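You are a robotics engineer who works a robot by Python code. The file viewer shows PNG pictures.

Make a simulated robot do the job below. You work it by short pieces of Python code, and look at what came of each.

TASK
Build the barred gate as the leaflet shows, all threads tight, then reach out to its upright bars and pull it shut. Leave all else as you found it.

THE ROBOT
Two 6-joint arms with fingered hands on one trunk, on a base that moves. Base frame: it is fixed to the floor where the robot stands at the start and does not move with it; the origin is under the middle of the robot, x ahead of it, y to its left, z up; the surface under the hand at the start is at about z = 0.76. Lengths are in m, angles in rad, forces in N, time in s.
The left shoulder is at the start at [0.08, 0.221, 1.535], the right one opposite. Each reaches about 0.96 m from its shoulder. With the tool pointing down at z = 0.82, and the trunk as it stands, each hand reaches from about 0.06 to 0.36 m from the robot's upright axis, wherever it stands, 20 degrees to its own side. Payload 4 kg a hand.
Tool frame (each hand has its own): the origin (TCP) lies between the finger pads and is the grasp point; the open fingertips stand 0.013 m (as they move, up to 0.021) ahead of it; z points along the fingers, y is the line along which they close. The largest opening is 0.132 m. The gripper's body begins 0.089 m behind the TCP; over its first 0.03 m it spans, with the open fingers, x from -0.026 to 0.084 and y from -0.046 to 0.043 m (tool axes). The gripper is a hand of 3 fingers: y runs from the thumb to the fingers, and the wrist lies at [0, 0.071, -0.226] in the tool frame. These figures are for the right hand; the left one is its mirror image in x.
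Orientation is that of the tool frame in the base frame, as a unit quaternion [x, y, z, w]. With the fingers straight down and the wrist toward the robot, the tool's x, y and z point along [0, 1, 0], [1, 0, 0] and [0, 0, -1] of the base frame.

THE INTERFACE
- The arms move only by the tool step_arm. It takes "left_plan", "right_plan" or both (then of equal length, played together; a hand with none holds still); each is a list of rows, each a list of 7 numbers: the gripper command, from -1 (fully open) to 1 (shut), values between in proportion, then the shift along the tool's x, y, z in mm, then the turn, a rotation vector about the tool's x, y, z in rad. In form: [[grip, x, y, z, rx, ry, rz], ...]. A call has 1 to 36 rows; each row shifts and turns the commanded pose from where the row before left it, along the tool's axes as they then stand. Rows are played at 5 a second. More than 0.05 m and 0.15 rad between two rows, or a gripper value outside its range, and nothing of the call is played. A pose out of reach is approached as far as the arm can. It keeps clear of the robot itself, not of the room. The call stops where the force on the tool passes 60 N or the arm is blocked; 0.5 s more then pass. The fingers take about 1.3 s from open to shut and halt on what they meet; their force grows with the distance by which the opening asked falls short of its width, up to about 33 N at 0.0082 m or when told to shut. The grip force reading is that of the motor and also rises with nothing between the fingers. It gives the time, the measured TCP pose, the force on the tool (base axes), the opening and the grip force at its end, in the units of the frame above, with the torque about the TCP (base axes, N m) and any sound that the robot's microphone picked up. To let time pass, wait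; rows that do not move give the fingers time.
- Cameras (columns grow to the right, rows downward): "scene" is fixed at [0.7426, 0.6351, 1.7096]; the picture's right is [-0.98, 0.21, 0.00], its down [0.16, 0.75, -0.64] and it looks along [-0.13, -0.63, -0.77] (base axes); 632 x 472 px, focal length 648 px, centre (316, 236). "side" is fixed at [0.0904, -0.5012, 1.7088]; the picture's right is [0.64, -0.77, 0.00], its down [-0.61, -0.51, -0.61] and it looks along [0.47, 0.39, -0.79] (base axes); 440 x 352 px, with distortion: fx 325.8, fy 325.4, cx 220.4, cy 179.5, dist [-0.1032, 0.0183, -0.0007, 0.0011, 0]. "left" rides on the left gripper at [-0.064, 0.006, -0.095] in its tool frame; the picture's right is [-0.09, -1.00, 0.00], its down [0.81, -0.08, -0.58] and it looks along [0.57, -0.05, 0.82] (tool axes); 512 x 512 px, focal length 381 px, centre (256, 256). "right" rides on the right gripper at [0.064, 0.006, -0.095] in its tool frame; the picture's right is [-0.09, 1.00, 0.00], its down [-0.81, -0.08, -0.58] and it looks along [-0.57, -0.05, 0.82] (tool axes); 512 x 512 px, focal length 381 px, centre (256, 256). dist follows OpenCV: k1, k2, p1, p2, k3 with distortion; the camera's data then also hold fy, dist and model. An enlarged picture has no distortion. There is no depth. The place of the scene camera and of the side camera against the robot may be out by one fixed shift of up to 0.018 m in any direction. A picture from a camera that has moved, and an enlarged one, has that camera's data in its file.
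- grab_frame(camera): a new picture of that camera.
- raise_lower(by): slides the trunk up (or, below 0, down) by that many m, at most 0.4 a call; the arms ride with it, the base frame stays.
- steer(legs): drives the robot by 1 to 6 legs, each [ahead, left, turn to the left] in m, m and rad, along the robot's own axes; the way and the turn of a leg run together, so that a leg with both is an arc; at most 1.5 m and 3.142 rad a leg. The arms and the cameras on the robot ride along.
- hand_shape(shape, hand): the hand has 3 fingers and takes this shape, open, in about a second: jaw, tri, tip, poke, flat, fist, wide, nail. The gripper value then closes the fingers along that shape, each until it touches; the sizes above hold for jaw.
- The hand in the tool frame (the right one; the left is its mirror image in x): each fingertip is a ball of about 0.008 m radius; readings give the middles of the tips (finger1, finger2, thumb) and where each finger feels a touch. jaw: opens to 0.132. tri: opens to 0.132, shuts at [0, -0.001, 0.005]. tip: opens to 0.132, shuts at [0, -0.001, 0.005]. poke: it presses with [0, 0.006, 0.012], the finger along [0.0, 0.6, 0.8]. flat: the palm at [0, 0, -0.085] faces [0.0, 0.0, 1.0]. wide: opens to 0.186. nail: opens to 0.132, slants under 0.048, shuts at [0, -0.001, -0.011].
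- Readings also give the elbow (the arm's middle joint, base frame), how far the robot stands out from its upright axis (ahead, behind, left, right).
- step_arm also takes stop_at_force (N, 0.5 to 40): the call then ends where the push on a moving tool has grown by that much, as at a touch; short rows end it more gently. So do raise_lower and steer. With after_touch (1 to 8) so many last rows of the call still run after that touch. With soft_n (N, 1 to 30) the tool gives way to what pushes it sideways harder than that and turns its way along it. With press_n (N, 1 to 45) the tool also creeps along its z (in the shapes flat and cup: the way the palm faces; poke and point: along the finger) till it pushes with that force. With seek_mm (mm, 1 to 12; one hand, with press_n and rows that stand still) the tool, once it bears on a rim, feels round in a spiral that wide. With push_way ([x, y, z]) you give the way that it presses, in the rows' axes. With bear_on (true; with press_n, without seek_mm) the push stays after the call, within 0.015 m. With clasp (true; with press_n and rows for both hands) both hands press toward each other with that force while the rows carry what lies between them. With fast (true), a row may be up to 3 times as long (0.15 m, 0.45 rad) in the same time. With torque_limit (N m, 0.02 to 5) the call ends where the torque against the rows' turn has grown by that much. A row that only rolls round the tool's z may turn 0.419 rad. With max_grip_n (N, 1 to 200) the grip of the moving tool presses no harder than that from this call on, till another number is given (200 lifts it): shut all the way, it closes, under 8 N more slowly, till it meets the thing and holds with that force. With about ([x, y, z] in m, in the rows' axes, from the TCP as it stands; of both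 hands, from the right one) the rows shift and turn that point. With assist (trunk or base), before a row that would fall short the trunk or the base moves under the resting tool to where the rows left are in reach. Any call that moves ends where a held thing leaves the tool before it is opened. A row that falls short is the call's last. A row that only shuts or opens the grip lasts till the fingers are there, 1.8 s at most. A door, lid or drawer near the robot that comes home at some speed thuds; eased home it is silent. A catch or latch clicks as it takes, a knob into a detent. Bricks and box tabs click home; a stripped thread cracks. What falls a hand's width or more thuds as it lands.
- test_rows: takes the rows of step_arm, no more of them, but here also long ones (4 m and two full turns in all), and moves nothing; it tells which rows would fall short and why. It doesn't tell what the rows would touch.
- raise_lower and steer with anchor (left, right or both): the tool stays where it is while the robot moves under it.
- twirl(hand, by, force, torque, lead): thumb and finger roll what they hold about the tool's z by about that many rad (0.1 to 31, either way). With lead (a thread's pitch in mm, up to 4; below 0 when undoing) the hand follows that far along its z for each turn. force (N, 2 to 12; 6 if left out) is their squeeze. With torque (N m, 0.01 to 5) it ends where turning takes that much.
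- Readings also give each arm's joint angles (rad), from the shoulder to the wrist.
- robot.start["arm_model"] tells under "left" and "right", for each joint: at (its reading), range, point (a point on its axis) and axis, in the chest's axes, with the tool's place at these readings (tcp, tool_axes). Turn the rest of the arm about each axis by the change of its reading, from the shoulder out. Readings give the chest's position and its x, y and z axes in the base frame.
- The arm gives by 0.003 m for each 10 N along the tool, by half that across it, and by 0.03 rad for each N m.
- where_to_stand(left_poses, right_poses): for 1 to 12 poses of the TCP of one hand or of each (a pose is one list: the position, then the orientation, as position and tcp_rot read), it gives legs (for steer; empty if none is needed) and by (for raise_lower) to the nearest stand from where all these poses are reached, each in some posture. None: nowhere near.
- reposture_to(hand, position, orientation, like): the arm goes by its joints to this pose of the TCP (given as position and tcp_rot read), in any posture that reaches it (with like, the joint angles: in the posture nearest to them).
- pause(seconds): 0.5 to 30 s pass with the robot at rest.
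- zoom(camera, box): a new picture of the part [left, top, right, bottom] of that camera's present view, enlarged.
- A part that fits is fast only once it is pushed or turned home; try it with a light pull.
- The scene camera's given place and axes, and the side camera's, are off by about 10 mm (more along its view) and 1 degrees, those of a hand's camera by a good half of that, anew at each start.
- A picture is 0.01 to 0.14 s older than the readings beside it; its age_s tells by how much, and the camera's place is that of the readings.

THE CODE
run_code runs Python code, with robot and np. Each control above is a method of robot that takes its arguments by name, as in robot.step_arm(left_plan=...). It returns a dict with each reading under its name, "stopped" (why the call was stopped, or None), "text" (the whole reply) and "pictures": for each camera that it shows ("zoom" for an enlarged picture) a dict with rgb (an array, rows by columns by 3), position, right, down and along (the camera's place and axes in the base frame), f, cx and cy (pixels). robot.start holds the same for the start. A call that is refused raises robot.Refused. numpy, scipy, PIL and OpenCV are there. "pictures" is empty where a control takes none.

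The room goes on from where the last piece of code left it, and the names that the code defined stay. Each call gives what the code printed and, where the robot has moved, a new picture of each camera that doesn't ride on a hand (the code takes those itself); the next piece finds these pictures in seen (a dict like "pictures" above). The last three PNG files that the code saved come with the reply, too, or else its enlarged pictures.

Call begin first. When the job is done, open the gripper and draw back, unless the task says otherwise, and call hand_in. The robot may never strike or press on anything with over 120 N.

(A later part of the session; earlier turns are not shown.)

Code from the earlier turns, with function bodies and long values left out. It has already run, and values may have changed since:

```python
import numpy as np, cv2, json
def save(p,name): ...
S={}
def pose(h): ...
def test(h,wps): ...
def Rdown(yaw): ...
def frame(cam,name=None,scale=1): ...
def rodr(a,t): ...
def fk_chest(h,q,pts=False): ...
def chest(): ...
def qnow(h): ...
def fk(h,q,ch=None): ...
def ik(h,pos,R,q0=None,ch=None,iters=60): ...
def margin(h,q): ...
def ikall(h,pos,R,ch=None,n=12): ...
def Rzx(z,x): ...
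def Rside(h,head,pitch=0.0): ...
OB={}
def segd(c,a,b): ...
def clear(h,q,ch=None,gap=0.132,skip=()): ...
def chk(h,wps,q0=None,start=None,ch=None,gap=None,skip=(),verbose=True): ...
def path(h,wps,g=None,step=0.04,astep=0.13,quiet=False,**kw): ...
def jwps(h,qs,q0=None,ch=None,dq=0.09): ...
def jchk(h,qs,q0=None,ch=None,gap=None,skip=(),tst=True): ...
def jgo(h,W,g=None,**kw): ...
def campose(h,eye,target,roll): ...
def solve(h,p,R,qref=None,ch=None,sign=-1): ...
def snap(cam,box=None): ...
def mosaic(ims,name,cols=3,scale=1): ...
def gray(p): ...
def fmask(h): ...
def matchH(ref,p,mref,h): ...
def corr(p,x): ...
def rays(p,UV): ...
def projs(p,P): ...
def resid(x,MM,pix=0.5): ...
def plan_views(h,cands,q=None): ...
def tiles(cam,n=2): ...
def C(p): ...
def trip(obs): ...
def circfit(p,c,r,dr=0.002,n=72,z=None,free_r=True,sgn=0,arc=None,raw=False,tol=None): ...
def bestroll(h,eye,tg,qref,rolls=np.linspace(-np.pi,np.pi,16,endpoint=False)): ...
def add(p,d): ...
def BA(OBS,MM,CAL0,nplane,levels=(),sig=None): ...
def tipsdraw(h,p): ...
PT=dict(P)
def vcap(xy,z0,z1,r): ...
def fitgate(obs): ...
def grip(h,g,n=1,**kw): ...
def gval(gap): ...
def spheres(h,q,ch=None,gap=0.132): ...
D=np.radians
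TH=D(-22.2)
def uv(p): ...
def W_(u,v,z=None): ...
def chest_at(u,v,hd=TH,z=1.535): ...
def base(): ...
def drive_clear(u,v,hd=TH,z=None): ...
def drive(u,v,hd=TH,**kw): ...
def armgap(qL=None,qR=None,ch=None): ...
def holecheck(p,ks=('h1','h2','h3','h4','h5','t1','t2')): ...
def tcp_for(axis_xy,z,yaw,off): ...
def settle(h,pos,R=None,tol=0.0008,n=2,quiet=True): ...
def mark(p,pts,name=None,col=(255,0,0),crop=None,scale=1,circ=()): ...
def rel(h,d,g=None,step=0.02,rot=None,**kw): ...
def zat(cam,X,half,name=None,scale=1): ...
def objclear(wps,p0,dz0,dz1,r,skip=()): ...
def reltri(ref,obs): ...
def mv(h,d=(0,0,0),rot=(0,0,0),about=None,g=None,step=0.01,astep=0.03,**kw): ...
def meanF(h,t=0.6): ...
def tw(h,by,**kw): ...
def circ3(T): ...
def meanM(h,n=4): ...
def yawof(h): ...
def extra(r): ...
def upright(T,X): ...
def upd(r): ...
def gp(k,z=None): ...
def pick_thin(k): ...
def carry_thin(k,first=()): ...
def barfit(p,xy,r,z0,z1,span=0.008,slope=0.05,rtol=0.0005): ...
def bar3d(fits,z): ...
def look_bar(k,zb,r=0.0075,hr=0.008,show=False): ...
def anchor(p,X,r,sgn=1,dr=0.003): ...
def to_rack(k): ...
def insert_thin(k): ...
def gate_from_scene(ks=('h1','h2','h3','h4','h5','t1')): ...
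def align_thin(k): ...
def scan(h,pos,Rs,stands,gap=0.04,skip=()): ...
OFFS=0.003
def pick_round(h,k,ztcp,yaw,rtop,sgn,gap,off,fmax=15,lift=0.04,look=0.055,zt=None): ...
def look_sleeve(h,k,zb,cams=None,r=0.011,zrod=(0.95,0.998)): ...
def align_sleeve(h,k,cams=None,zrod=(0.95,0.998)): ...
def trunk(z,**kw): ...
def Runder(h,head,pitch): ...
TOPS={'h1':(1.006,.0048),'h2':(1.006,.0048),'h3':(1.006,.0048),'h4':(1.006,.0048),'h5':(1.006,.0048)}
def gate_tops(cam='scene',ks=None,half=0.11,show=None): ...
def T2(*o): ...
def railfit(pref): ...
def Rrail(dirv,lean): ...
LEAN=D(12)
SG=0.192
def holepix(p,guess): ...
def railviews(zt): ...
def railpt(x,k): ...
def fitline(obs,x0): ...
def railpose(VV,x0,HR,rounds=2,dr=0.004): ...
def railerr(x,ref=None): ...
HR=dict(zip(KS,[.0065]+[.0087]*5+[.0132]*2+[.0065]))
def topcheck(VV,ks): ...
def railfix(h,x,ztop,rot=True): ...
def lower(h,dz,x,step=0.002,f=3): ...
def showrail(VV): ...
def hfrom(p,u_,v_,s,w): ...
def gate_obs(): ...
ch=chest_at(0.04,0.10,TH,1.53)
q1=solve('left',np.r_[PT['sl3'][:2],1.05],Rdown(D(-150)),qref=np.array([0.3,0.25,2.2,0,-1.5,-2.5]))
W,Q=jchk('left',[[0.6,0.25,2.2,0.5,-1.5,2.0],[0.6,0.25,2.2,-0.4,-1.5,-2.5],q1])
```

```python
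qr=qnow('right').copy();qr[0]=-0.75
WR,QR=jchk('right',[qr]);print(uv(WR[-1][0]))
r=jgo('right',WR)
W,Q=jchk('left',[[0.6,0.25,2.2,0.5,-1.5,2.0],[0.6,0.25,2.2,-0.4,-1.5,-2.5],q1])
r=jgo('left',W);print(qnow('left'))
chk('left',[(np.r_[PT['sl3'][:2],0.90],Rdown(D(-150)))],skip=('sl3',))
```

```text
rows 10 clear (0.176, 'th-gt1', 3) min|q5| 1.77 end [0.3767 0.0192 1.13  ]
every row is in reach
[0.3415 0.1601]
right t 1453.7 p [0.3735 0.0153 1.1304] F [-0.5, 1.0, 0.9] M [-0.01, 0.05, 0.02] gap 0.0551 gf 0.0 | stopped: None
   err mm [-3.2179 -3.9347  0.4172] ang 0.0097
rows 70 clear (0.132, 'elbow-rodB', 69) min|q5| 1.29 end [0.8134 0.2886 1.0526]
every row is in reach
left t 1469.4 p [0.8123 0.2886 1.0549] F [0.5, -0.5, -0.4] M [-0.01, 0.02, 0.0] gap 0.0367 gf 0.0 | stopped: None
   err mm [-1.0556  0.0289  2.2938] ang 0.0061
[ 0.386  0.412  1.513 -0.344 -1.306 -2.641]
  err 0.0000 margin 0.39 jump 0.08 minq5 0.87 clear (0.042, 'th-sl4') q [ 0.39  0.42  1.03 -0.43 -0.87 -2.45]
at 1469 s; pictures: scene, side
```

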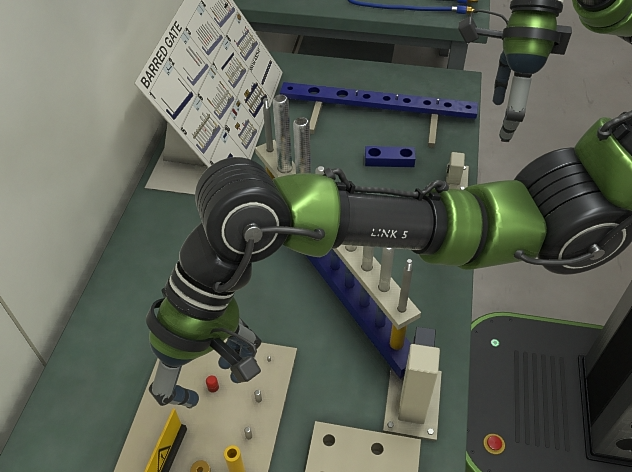

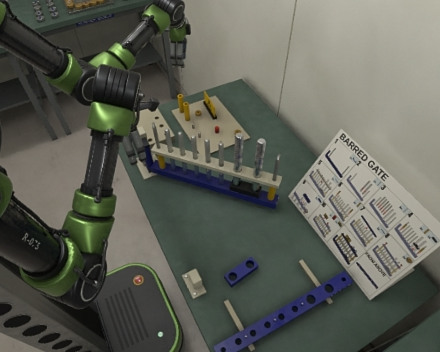

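```python
o=chk('left',[(tcp_for(PT['sl3'],0.843,D(-150),OFFS),Rdown(D(-150)))],skip=('sl3',),gap=0.038)
print(S.get('left_hand shape'),[k for k in S if 'left' in k])
assert o[0][2][0]>0.004
z=pick_round('left','sl3',0.843,D(-150),0.0064,1,0.038,OFFS,fmax=15)
save(z,'a.png');save(snap('left'),'b.png');zat('side',PT['sl3'],0.1,'c.png')
```

```text
err 0.0001 margin 0.39 jump 0.13 minq5 0.66 clear (0.014, 'th-sl4') q [ 0.39  0.52  0.71 -0.54 -0.66 -2.3 ]
None ['left_position', 'left_tcp_rot', 'left_force', 'left_moment', 'left_finger_gap', 'left_grasp_force', 'left_shape', 'left_fingertips', 'left_joint angles', 'left_elbow', 'trunk travel left (down, up)', 'left_mean force', "left joints allow a turn about the tool's z of", 'left_touch', 'stopped in row 8 (left hand)', 'stopped in row 9 (left hand)', 'stopped in row 10 (left hand)', 'stopped in row 7 (left hand)', 'stopped in row 12 (left hand)', 'stopped in row 6 (left hand)', 'stopped in row 1 (left hand)', 'stopped in row 11 (left hand)', 'stopped in row 17 (left hand)']
settled err [ 0.6  0.4 -0.2] [-0.0062  0.0013 -0.    ]
sl3 seen [-0.2  0.1  0. ] 13.1 0.94
settled err [-1.4  1.   0.5] [ 0.0017 -0.001  -0.    ]
left t 1479.6 p [0.8153 0.2939 0.8433] F [-0.8, 0.2, -0.3] M [-0.02, 0.03, -0.01] gap 0.0136 gf 15.1 | stopped: None
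[[-0.0078, 0.0105, 0.0052], [0.0071, 0.0119, 0.0049], [0.0012, -0.0059, 0.0026]] (array([0.0003, 0.0043]), np.float64(0.010215600966794403))
[-0.13 -0.12 -0.11]
at 1482 s; pictures: scene, side, a.png, b.png, c.png
```

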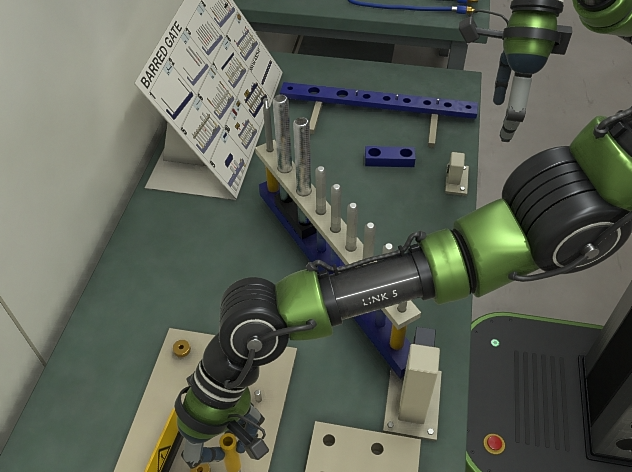

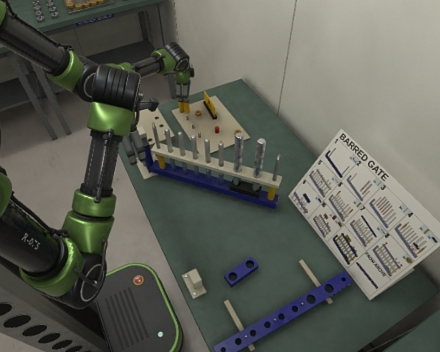

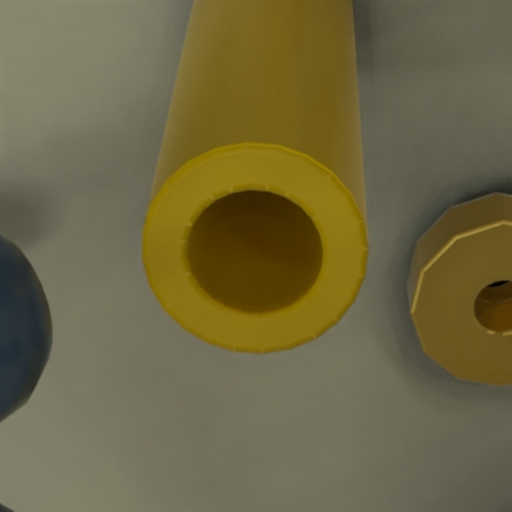

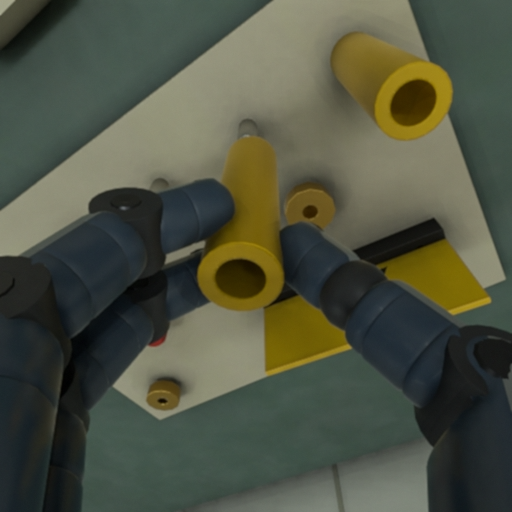

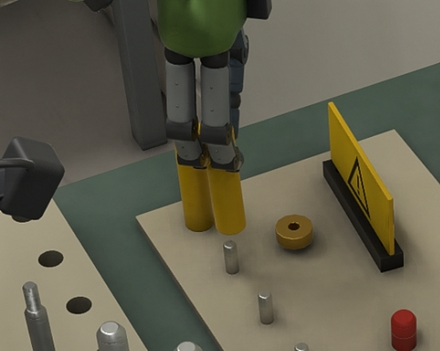

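```python
LS=0.075;YA=D(-170)
pA=tcp_for(gp('rodA'),1.125,YA,0.0043)
wps=[(np.r_[pose('left')[0][:2],1.125],Rdown(D(-150))),(np.r_[0.78,0.0,1.125],Rdown(D(-160))),(pA+np.r_[0.05,-0.03,0.0],Rdown(YA)),(pA,Rdown(YA))]
o=chk('left',wps);print(objclear(wps,pose('left')[0],0,0.077,0.011),[armgap(x[4]) for x in o])
chk('left',[(pA*[1,1,0]+[0,0,0.995],Rdown(YA))],q0=o[-1][4],start=(pA,Rdown(YA)),skip=('rodA',),gap=0.014)
```

```text
err 0.0000 margin 0.31 jump 0.08 minq5 0.87 clear (0.048, 'th-sl4') q [ 0.39  0.5   1.58 -0.32 -1.46 -2.7 ]
  err 0.0000 margin 0.32 jump 0.04 minq5 1.47 clear (0.139, 'elbow-rodB') q [-0.13  0.57  1.46 -0.51 -1.54 -2.39]
  err 0.0000 margin 0.47 jump 0.11 minq5 1.34 clear (0.074, 'f-gt2') q [-0.49  0.97  0.71 -0.61 -1.34 -2.06]
  err 0.0001 margin 0.49 jump 0.17 minq5 1.41 clear (0.057, 'f-gt2') q [-0.52  0.75  1.13 -0.6  -1.52 -2.15]
(0.011, 'rodA') [0.108, 0.009, -0.037, -0.078]
  err 0.0000 margin 0.52 jump 0.08 minq5 1.22 clear (0.014, 'cam-gt2') q [-0.52  0.74  0.77 -0.65 -1.22 -1.93]
at 1482 s; pictures: none, as the robot has not moved
```

```python
qr=qnow('right').copy();qr[0]=1.0
WR,QR=jchk('right',[qr]);print(uv(WR[-1][0]),min(armgap(None,q) for q in QR))
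r=jgo('right',WR)
o=chk('left',wps,verbose=False);print([armgap(x[4]) for x in o])
```

```text
rows 20 clear (0.181, 'th-gt1', 5) min|q5| 1.76 end [ 0.1766 -0.4953  1.1321]
every row is in reach
[ 0.3507 -0.3918] 0.13
right t 1486.9 p [ 0.1809 -0.4947  1.1313] F [0.2, 0.1, 0.0] M [-0.05, 0.03, -0.01] gap 0.0551 gf 0.1 | stopped: None
   err mm [ 4.2806  0.5504 -0.8438] ang 0.0093
[0.292, 0.292, 0.244, 0.241]
at 1487 s; pictures: scene, side
```

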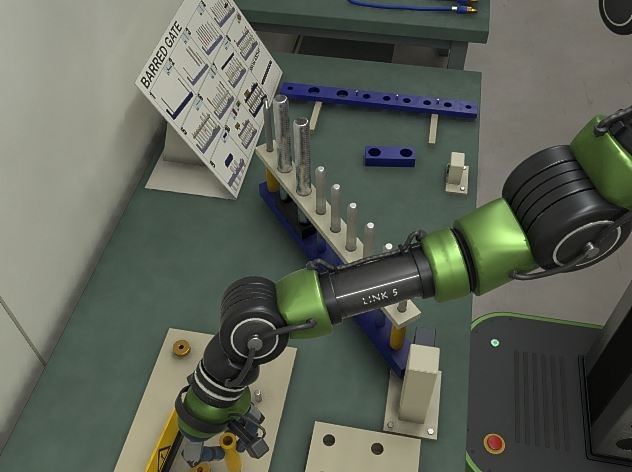

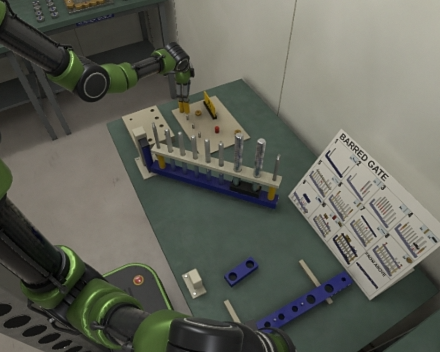

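```python
print(objclear(wps,pose('left')[0],0,0.077,0.011,skip=('rodA',)))
r=path('left',wps,step=0.025);upd(robot.pause(seconds=0.5))
mosaic([zat(c,gp('rodA',1.03),0.08) for c in ('left','scene','side')],'a.png')
```

```text
(0.032, 'gt2')
left t 1495.3 p [ 0.6807 -0.2242  1.125 ] F [0.3, 0.2, 0.1] M [0.0, 0.01, 0.01] gap 0.0128 gf 15.7 | stopped: None
   err mm [-1.4284  0.4344  0.    ] ang 0.0024
at 1496 s; pictures: scene, side, a.png
```

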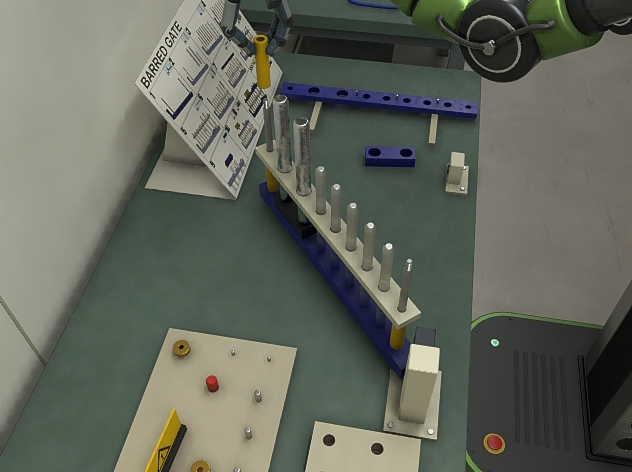

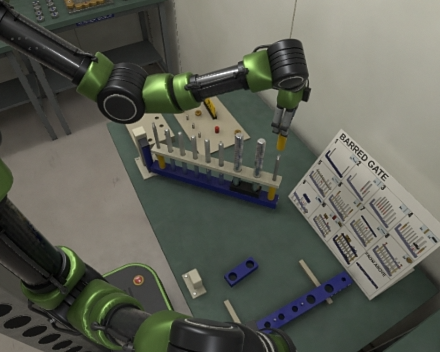

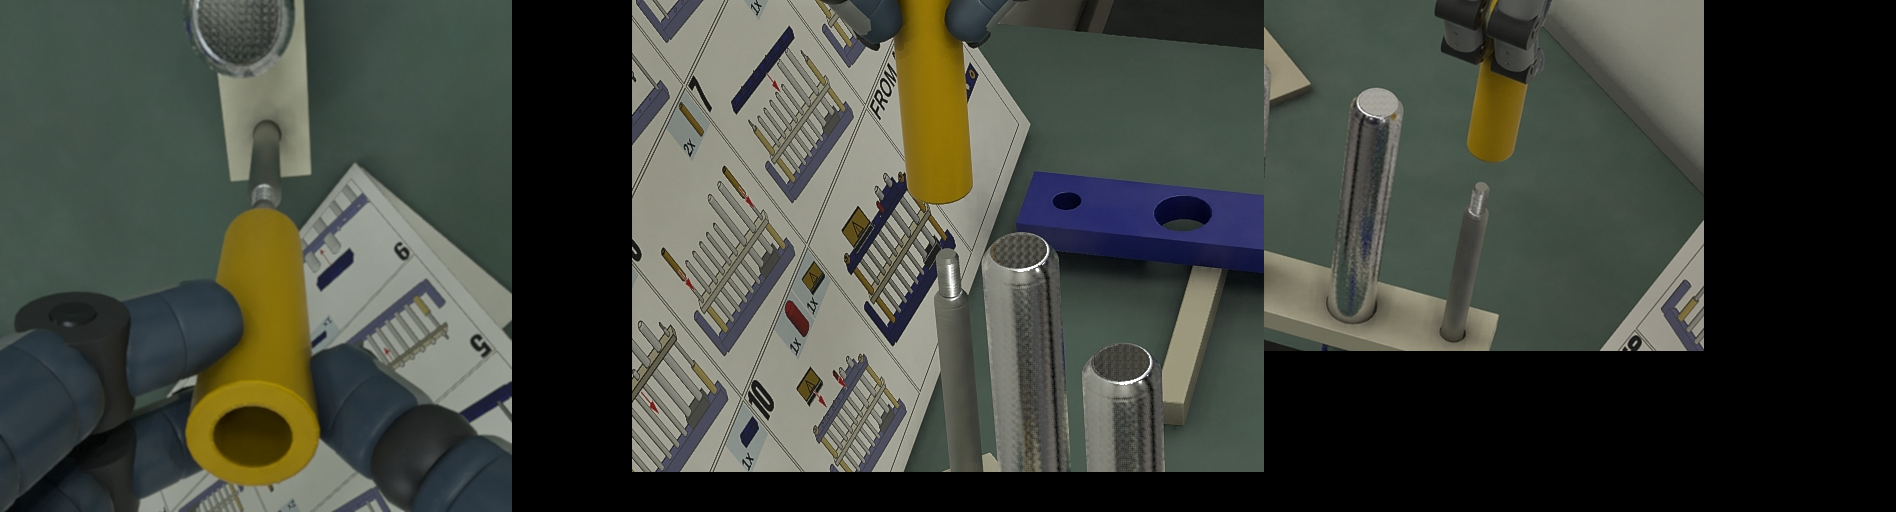

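```python
print(align_sleeve('left','rodA',cams=('scene','side')))
mosaic([zat(c,gp('rodA',1.03),0.06) for c in ('left','scene','side')],'a.png');print(pose('left')[0])
```

```text
scene off 0.10 slope -0.012 d 21.8 snr 7.0 | rod 1.00 d 12.0 snr 4.1
   side off -0.10 slope 0.010 d 22.2 snr 13.6 | rod -1.10 d 12.0 snr 9.3
  bottom offset [ 0.1175 -0.0769] slope [-0.0115  0.0056] res [0.0, 0.0]
   scene off 0.70 slope -0.002 d 21.8 snr 6.1 | rod 1.00 d 12.0 snr 4.1
   side off -0.10 slope 0.014 d 22.0 snr 13.2 | rod -1.10 d 12.0 snr 9.3
  bottom offset [0.7257 0.2044] slope [-0.0006  0.0152] res [0.0, -0.0]
   scene off -0.60 slope -0.002 d 21.8 snr 5.8 | rod 1.00 d 12.0 snr 4.1
   side off 0.80 slope -0.012 d 22.2 snr 11.4 | rod -1.00 d 12.0 snr 9.3
  bottom offset [-0.5382  0.6562] slope [-0.0034 -0.0149] res [0.0, -0.0]
   scene off 0.50 slope 0.004 d 21.8 snr 6.0 | rod 1.00 d 12.0 snr 4.0
   side off -0.30 slope 0.006 d 22.0 snr 13.2 | rod -1.10 d 12.0 snr 9.9
  bottom offset [ 0.4835 -0.115 ] slope [0.0048 0.009 ] res [-0.0, 0.0]
True
[ 0.6825 -0.224   1.1052]
at 1500 s; pictures: scene, side, a.png
```

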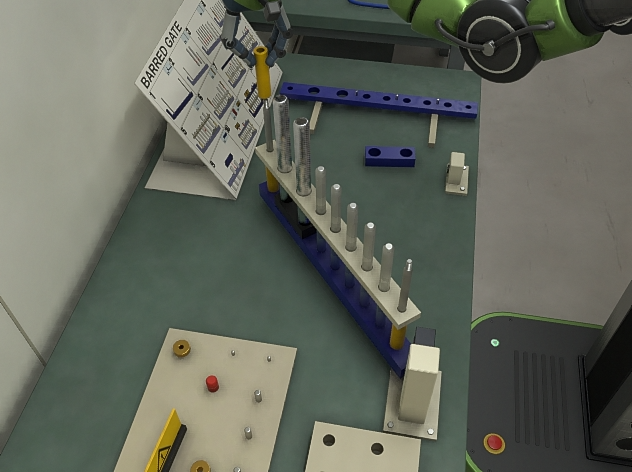

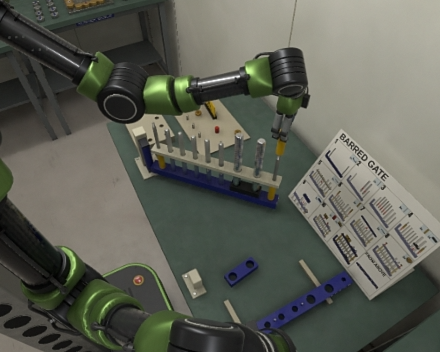

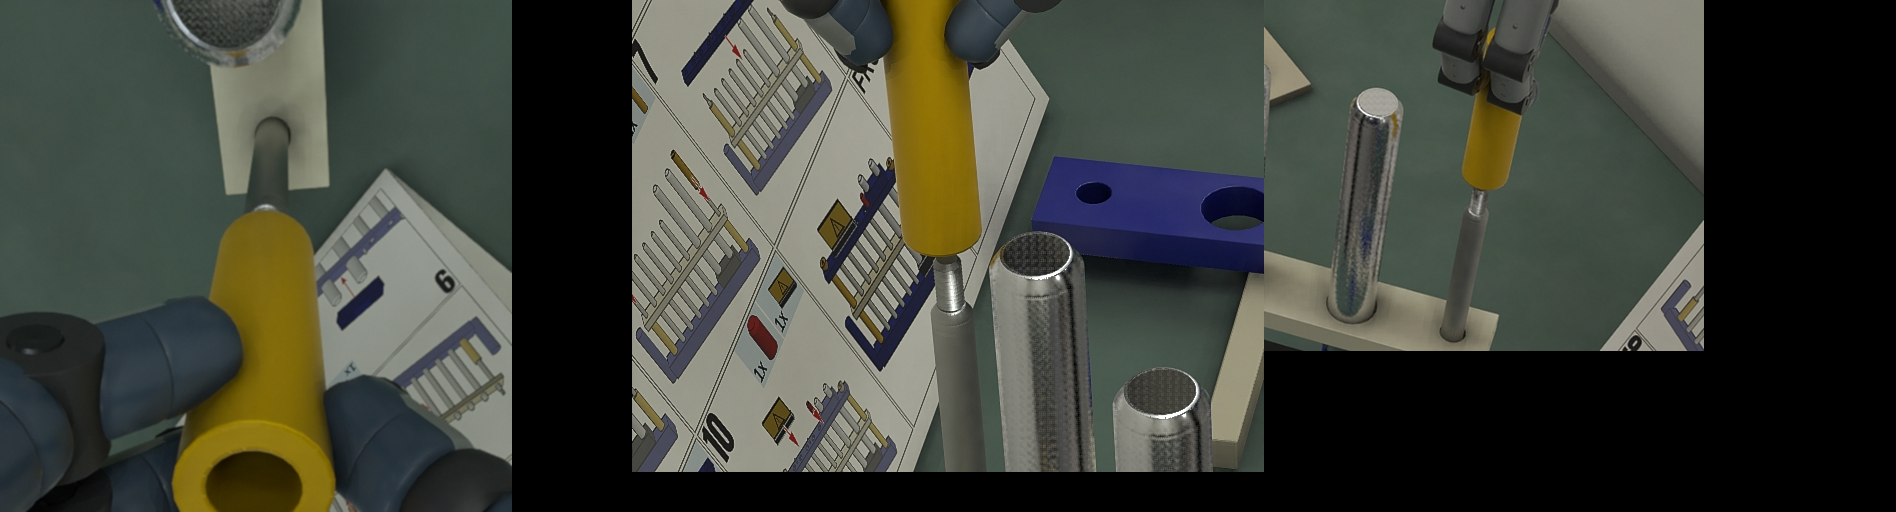

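```python
r=mv('left',[-0.0004,0,-0.045],step=0.003,stop_at_force=3)
if not r['stopped']:
    r=mv('left',[0,0,-0.045],step=0.004,stop_at_force=3)
mosaic([zat(c,gp('rodA',1.0),0.11) for c in ('left','scene','side')],'a.png');print(pose('left')[0],clear('left',qnow('left'),None,0.038,('rodA',)))
```

```text
left t 1503.8 p [ 0.6818 -0.2257  1.0584] F [-0.2, -0.9, -0.6] M [-0.02, -0.02, -0.02] gap 0.0125 gf 15.2 | stopped: None
left t 1506.6 p [ 0.6817 -0.2256  1.016 ] F [-0.1, -0.1, -0.3] M [0.03, 0.01, 0.01] gap 0.013 gf 15.6 | stopped: None
[ 0.6817 -0.2256  1.016 ] (0.023, 'f-gt2')
at 1507 s; pictures: scene, side, a.png
```

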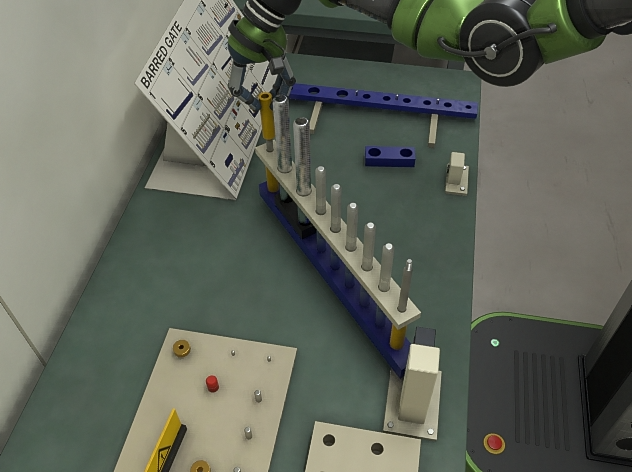

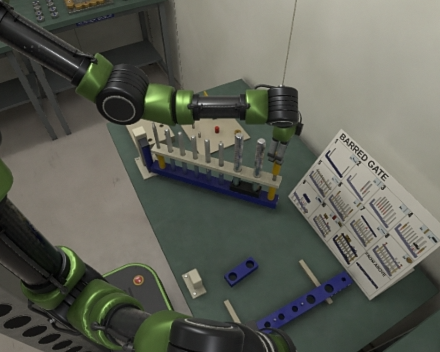

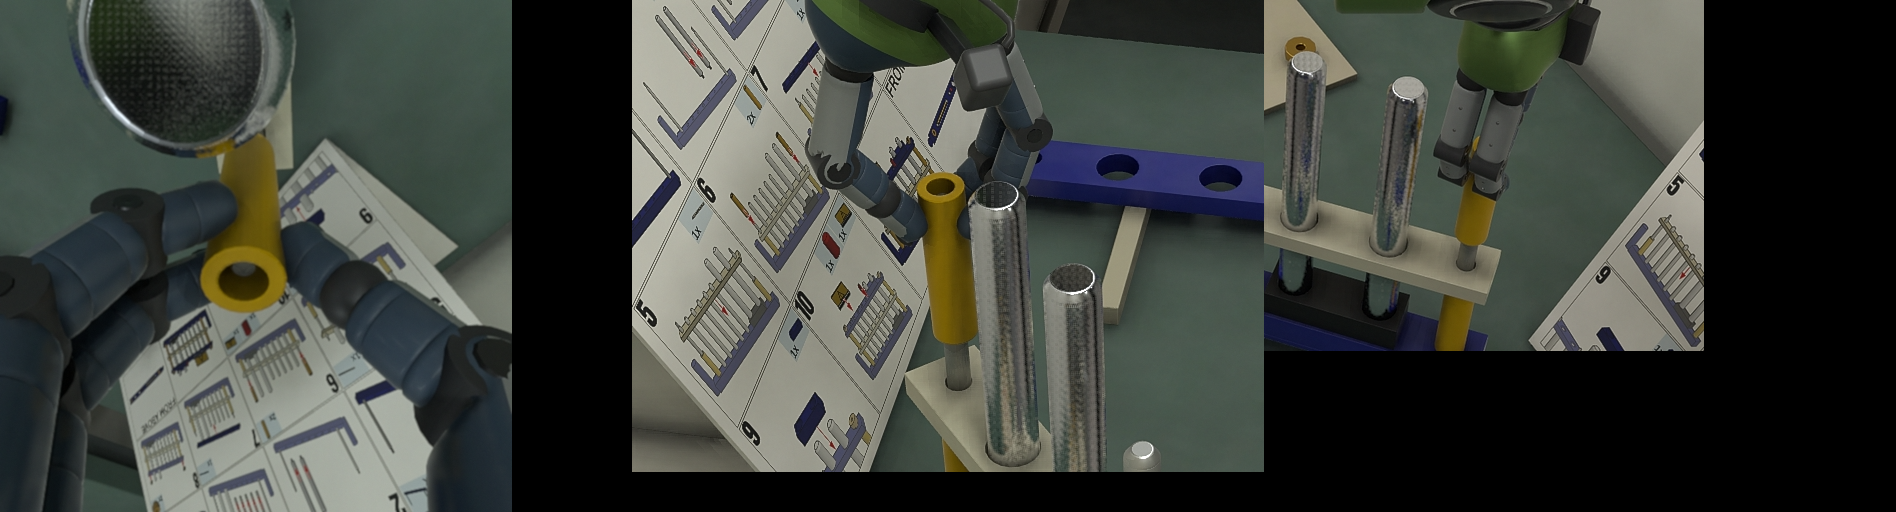

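```python
r=mv('left',[0,0,-0.020],step=0.003,stop_at_force=3)
grip('left',gval(0.038),n=3)
r=mv('left',[0,0,0.11],step=0.012,stop_at_force=5)
mosaic([zat(c,gp('rodA',0.97),0.1) for c in ('left','scene','side')],'a.png')
```

```text
left t 1508.3 p [ 0.6807 -0.2238  0.995 ] F [0.2, -0.8, 0.7] M [-0.01, 0.02, -0.01] gap 0.013 gf 14.6 | stopped: None
left t 1509.9 p [ 0.6812 -0.2242  0.9943] F [0.0, 0.4, -0.5] M [-0.01, -0.04, 0.0] gap 0.0386 gf 0.1 | stopped: None
left t 1514.8 p [ 0.6811 -0.2229  1.1055] F [-0.6, -0.7, 0.4] M [-0.01, -0.02, -0.03] gap 0.0386 gf 0.0 | stopped: None
at 1515 s; pictures: scene, side, a.png
```

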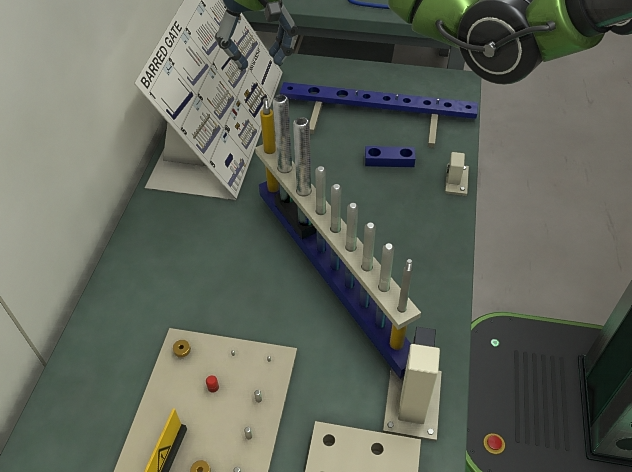

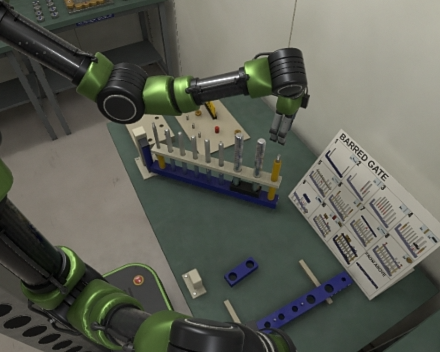

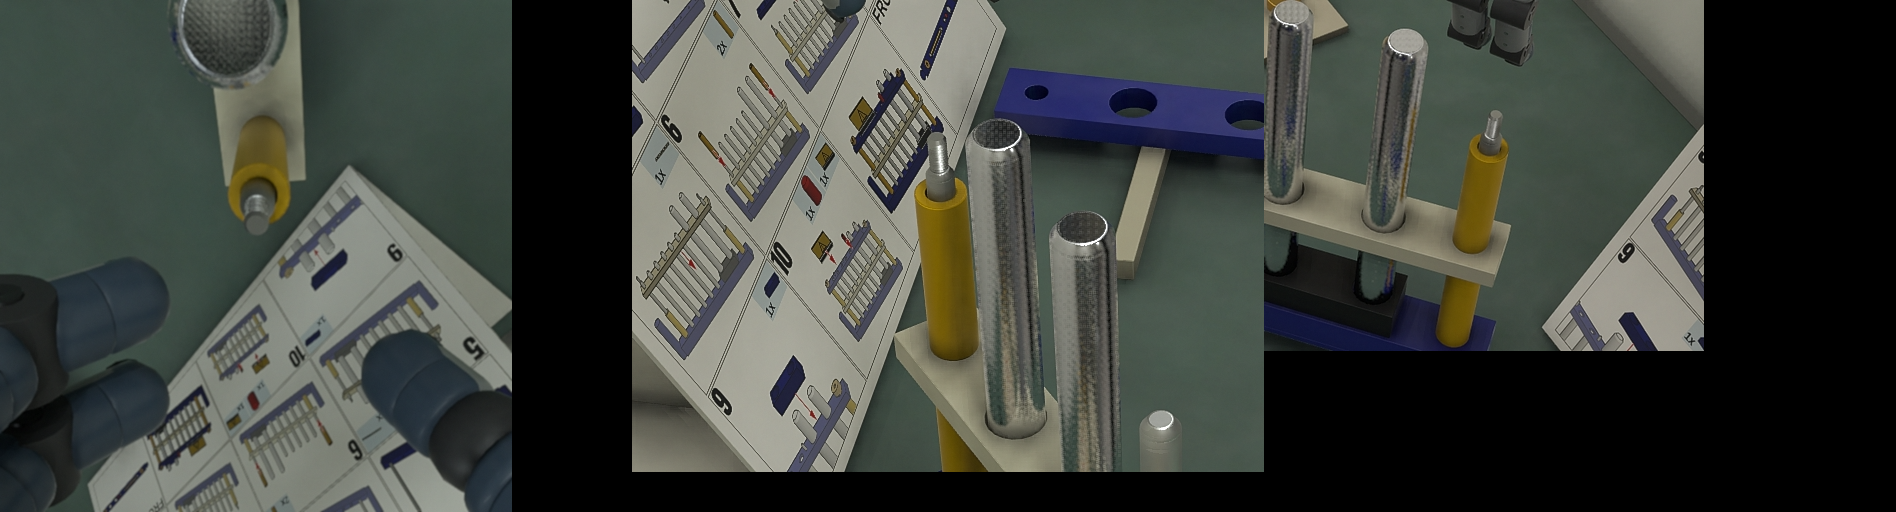

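```python
OB['slA2']=vcap(gp('rodA'),.9,.993,.011)
wps=[(pA+[0,0,0.0],Rdown(YA)),(np.r_[0.78,0.0,1.125],Rdown(D(-160))),(np.r_[PT['sl4'][:2],1.05],Rdown(D(-150))),(np.r_[PT['sl4'][:2],0.91],Rdown(D(-150)))]
o=chk('left',wps+[(tcp_for(PT['sl4'],0.843,D(-150),OFFS),Rdown(D(-150)))],skip=('sl4',))
assert min(x[2][0] for x in o)>0.008 and max(x[0] for x in o)<0.001
r=path('left',wps,step=0.03)
z=pick_round('left','sl4',0.843,D(-150),0.0064,1,0.038,OFFS,fmax=15)
save(snap('left'),'b.png')
YB=D(-160);pB=tcp_for(gp('rodB'),1.122,YB,0.0043)
wps=[(np.r_[pose('left')[0][:2],1.125],Rdown(D(-150))),(pB+np.r_[0.06,0.03,0.0],Rdown(YB)),(pB,Rdown(YB))]
o=chk('left',wps);print(objclear(wps,pose('left')[0],0,0.077,0.011),[armgap(x[4]) for x in o])
```

```text
err 0.0000 margin 0.48 jump 0.02 minq5 1.52 clear (0.058, 'f-gt2') q [-0.52  0.75  1.15 -0.6  -1.52 -2.15]
  err 0.0000 margin 0.45 jump 0.05 minq5 1.53 clear (0.046, 'f-gt2') q [-0.13  0.57  1.46 -0.51 -1.54 -2.4 ]
  err 0.0000 margin 0.28 jump 0.04 minq5 1.21 clear (0.125, 'elbow-rodB') q [ 0.5   0.5   1.35 -0.28 -1.21 -2.72]
  err 0.0000 margin 0.29 jump 0.08 minq5 0.81 clear (0.108, 'th-sign') q [ 0.5   0.52  0.91 -0.36 -0.81 -2.57]
  err 0.0001 margin 0.27 jump 0.27 minq5 0.46 clear (0.07, 'f-table') q [ 0.5   0.74  0.3  -0.61 -0.46 -2.26]
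left t 1521.2 p [0.8374 0.3462 0.9097] F [0.2, -0.9, 0.2] M [0.01, 0.0, -0.02] gap 0.0385 gf 0.1 | stopped: None
   err mm [ 0.2501 -0.7372 -0.3   ] ang 0.012
settled err [-0.6  0.9 -0.7] [-0.002  -0.0035 -0.    ]
sl4 seen [-0.9 -0.1  0. ] 13.1 0.94
settled err [ 1.2  0.6 -1.6] [ 0.0087 -0.005  -0.0018]
left t 1530.5 p [0.8406 0.3493 0.8418] F [-0.2, -1.1, -0.3] M [0.04, 0.0, 0.02] gap 0.0147 gf 15.3 | stopped: None
[[-0.0077, 0.0112, 0.0055], [0.0068, 0.0124, 0.0037], [0.0015, -0.0061, 0.0028]] (array([0.0002, 0.0043]), np.float64(0.010474362395692565))
[-0.43 -0.06 -0.18]
  err 0.0000 margin 0.23 jump 0.09 minq5 0.76 clear (0.105, 'th-sign') q [ 0.49  0.56  1.47 -0.27 -1.39 -2.77]
  err 0.0000 margin 0.22 jump 0.07 minq5 1.41 clear (0.097, 'f-rodB') q [ 0.1   0.01  2.26 -0.39 -1.68 -2.67]
  err 0.0000 margin 0.18 jump 0.05 minq5 1.69 clear (0.083, 'f-rodB') q [-0.06 -0.1   2.39 -0.48 -1.74 -2.56]
(0.008, 'rodB') [0.292, 0.292, 0.292]
at 1534 s; pictures: scene, side, b.png
```

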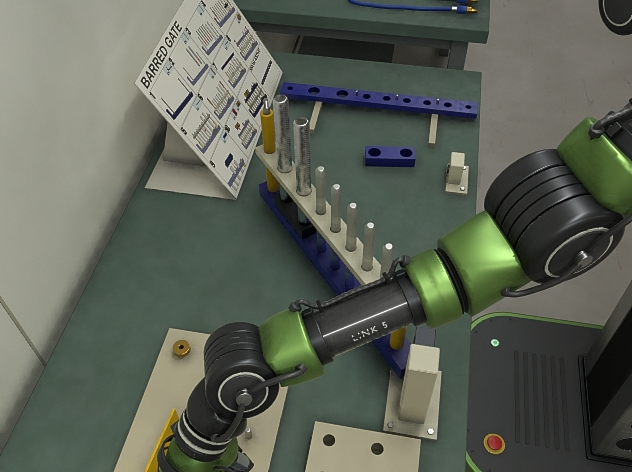

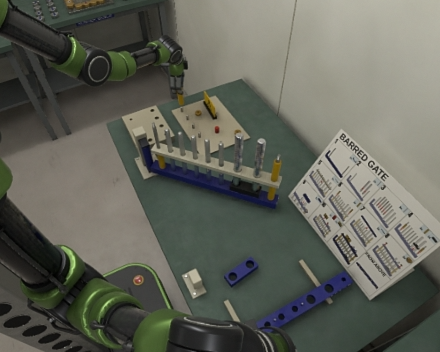

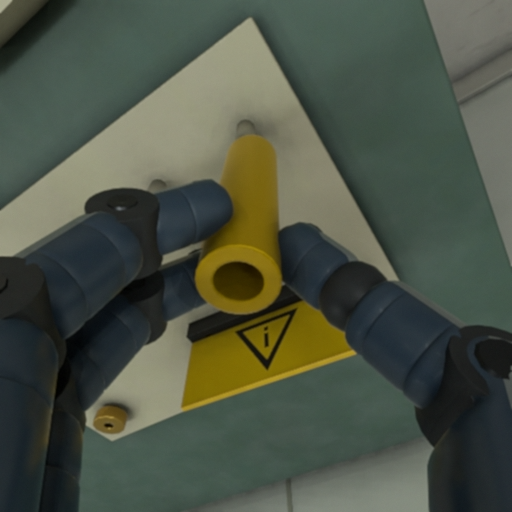

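```python
r=path('left',wps,step=0.025);upd(robot.pause(seconds=0.5))
mosaic([zat(c,gp('rodB',1.03),0.08) for c in ('left','scene','side')],'a.png')
LS=0.074
look_sleeve('left','rodB',pose('left')[0][2]-LS)
```

```text
left t 1539.7 p [0.5477 0.1542 1.1227] F [0.1, -0.4, 0.0] M [0.0, -0.01, -0.03] gap 0.0142 gf 15.3 | stopped: None
   err mm [0.4809 1.4782 0.7   ] ang 0.0041
   left off 3.30 slope 0.004 d 22.8 snr 11.2 | rod -0.20 d 11.8 snr 8.0
   scene off 1.60 slope 0.000 d 22.2 snr 9.4 | rod -0.00 d 12.0 snr 5.0
   side off -1.10 slope 0.000 d 21.2 snr 10.3 | rod 0.20 d 11.8 snr 15.9
  bottom offset [2.7334 2.1433] slope [0.0025 0.0045] res [-0.01, 0.05, 0.04]
at 1540 s; pictures: scene, side, a.png
```

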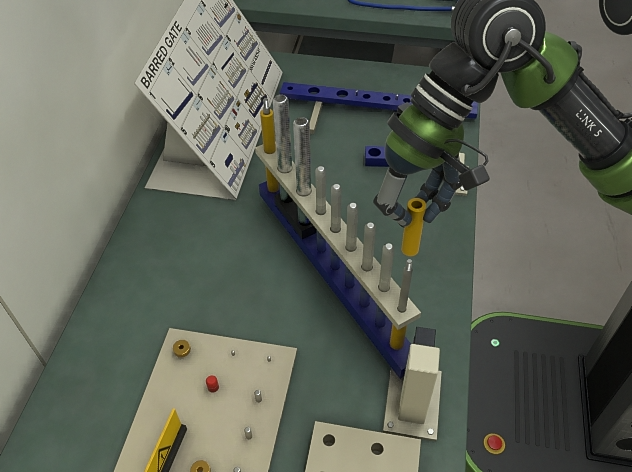

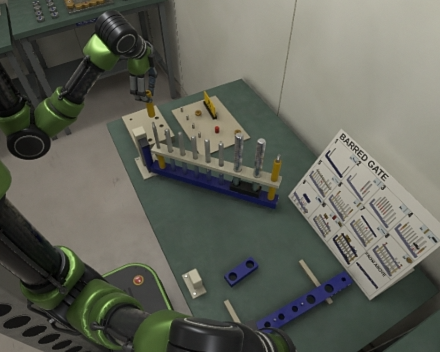

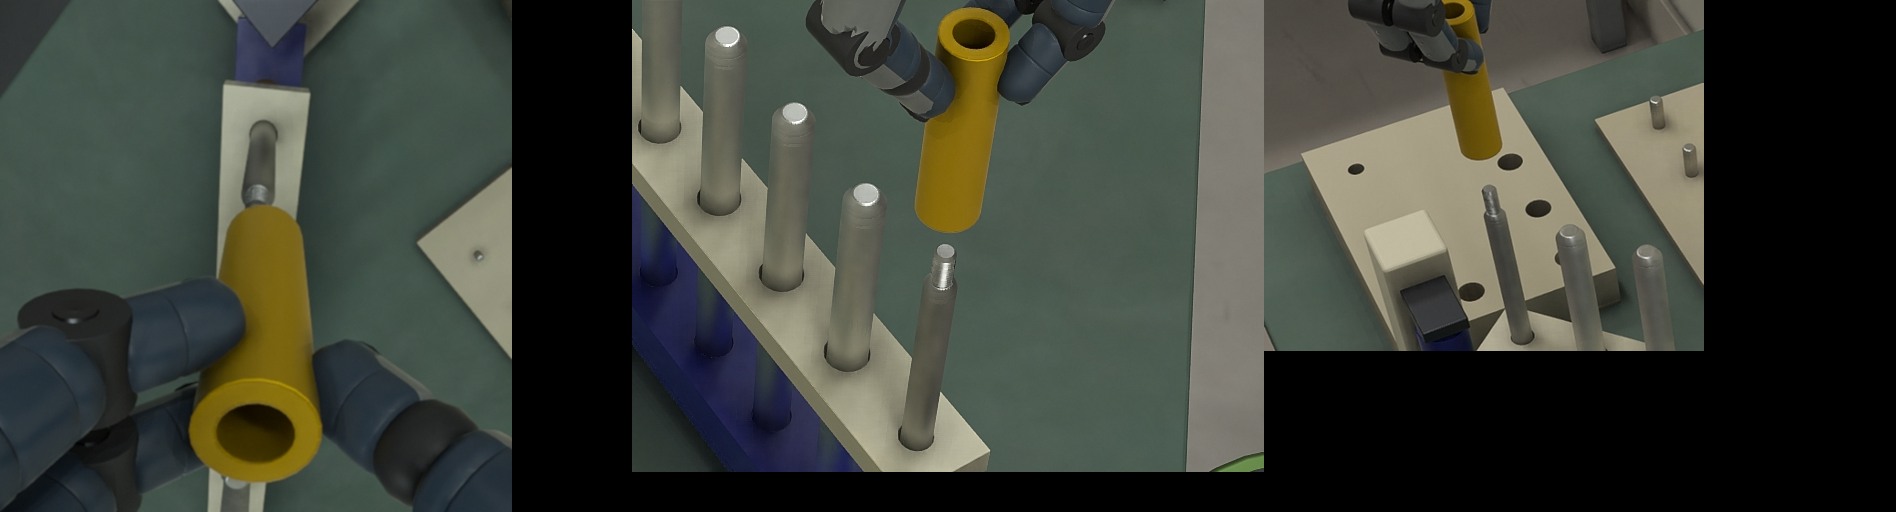

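```python
ok=align_sleeve('left','rodB');print(ok)
assert ok
r=mv('left',[0,0,-0.045],step=0.003,stop_at_force=3)
if not r['stopped']:
    r=mv('left',[0,0,-0.06],step=0.004,stop_at_force=3)
if not r['stopped']:
    r=mv('left',[0,0,-0.022],step=0.002,stop_at_force=2.5)
mosaic([zat(c,gp('rodB',0.97),0.1) for c in ('left','scene','side')],'a.png');print(pose('left')[0])
```

```text
left off 3.30 slope 0.004 d 22.8 snr 11.3 | rod -0.20 d 11.8 snr 8.2
   scene off 1.60 slope 0.000 d 22.2 snr 9.2 | rod -0.00 d 12.0 snr 5.2
   side off -1.10 slope 0.000 d 21.2 snr 10.4 | rod 0.20 d 11.8 snr 15.8
  bottom offset [2.7334 2.1433] slope [0.0025 0.0045] res [-0.01, 0.05, 0.04]
   left off -2.10 slope 0.016 d 21.6 snr 9.6 | rod 1.30 d 11.6 snr 7.2
   scene off -0.40 slope 0.000 d 22.0 snr 8.9 | rod 0.40 d 11.4 snr 3.8
   side off -0.60 slope 0.006 d 21.8 snr 10.5 | rod 0.20 d 11.8 snr 16.9
  bottom offset [-1.2981 -2.6137] slope [0.0086 0.0219] res [-0.06, 0.25, 0.22]
   left off 0.80 slope -0.004 d 22.2 snr 11.5 | rod 1.40 d 11.8 snr 7.6
   scene off 0.50 slope 0.006 d 22.2 snr 9.0 | rod -0.00 d 12.0 snr 5.1
   side off -0.60 slope -0.002 d 21.6 snr 11.3 | rod 0.20 d 11.8 snr 17.5
  bottom offset [0.7531 0.2217] slope [-0.0003 -0.0085] res [-0.03, 0.11, 0.1]
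True
left t 1546.7 p [0.5462 0.1532 1.0601] F [-1.8, -0.9, -0.4] M [0.01, 0.07, 0.02] gap 0.0137 gf 14.6 | stopped: None
left t 1550.1 p [0.5444 0.1518 1.0004] F [0.2, -0.1, 0.4] M [-0.01, 0.0, -0.02] gap 0.0142 gf 15.2 | stopped: None
left t 1552.8 p [0.5467 0.1534 0.9822] F [-0.9, -0.3, -0.7] M [-0.02, 0.03, -0.01] gap 0.0144 gf 15.0 | stopped: stopped in row 11 (left hand): the force on the tool changed by as much as was asked; the commanded pose now lies on the row's line, as far along as the tool got
[0.5467 0.1534 0.9822]
at 1553 s; pictures: scene, side, a.png
```

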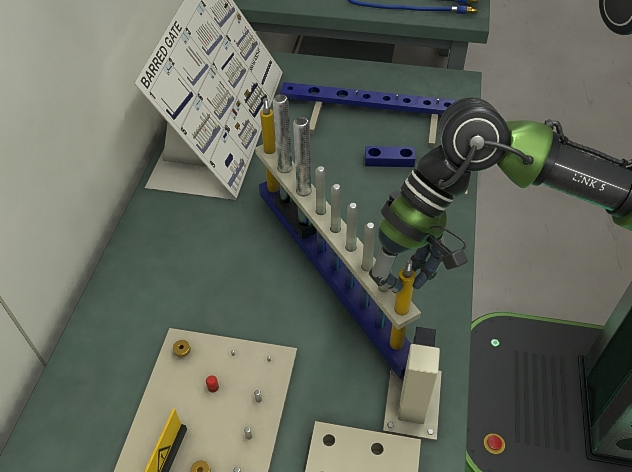

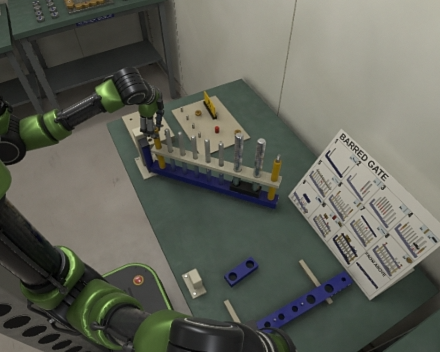

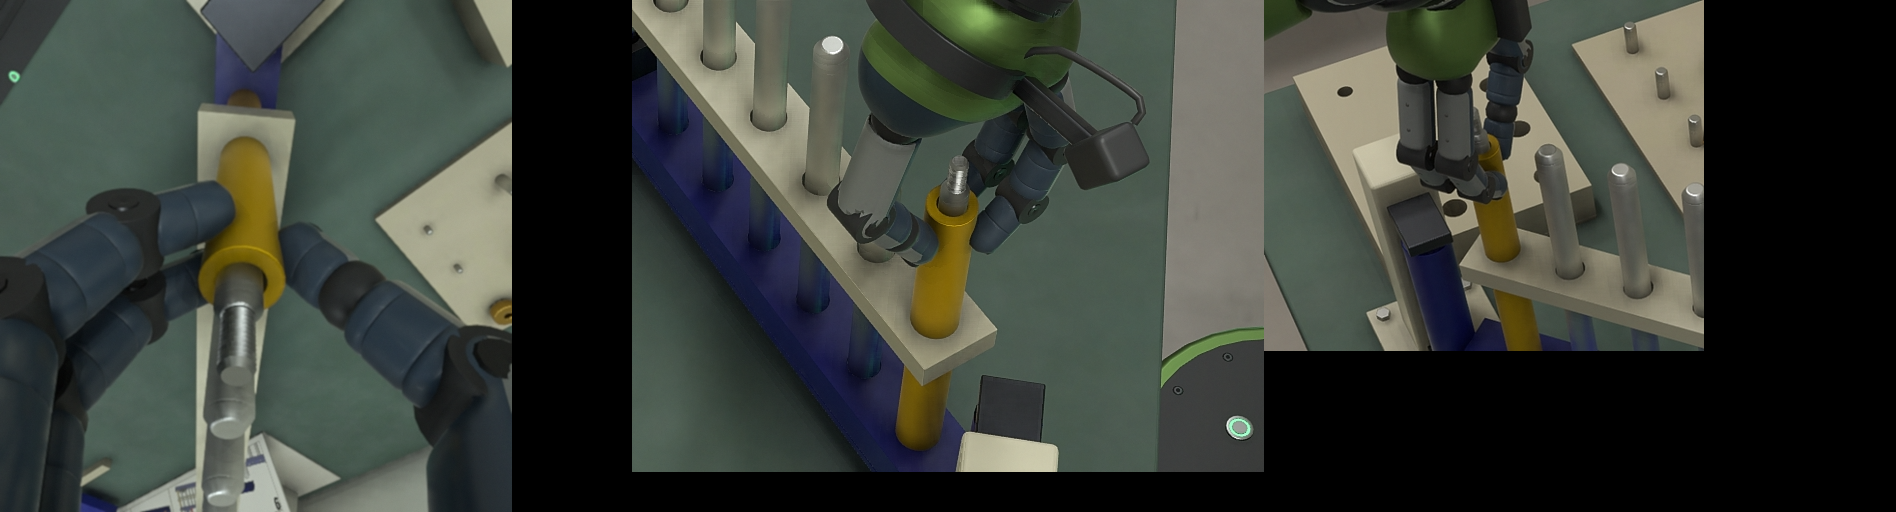

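```python
grip('left',gval(0.038),n=3)
r=mv('left',[0,0,0.10],step=0.012,stop_at_force=5)
OB['slB2']=vcap(gp('rodB'),.9,.993,.011)
W,Q=jchk('left',[[1.0,0.05,2.2,-0.4,-1.5,-2.5]])
r=jgo('left',W)
print(HR,TOPS,SG,LEAN)
```

```text
left t 1555.3 p [0.5465 0.1523 0.981 ] F [0.8, -0.2, 0.8] M [0.01, 0.02, 0.0] gap 0.0365 gf 0.0 | stopped: None
left t 1559.8 p [0.5466 0.1524 1.0814] F [0.5, 1.3, 0.3] M [0.03, 0.0, -0.02] gap 0.0365 gf 0.2 | stopped: None
rows 13 clear (0.045, 'f-rodB', 0) min|q5| 1.5 end [0.5675 0.5372 1.1288]
every row is in reach
left t 1563.0 p [0.5647 0.5375 1.1292] F [-0.4, 0.8, 0.2] M [0.0, 0.0, 0.0] gap 0.0364 gf 0.0 | stopped: None
   err mm [-2.7607  0.2568  0.4407] ang 0.0054
{'rodB': 0.0065, 'h1': 0.0087, 'h2': 0.0087, 'h3': 0.0087, 'h4': 0.0087, 'h5': 0.0087, 't1': 0.0132, 't2': 0.0132, 'rodA': 0.0065} {'h1': (1.006, 0.0048), 'h2': (1.006, 0.0048), 'h3': (1.006, 0.0048), 'h4': (1.006, 0.0048), 'h5': (1.006, 0.0048)} 0.192 0.20943951023931956
at 1563 s; pictures: scene, side
```

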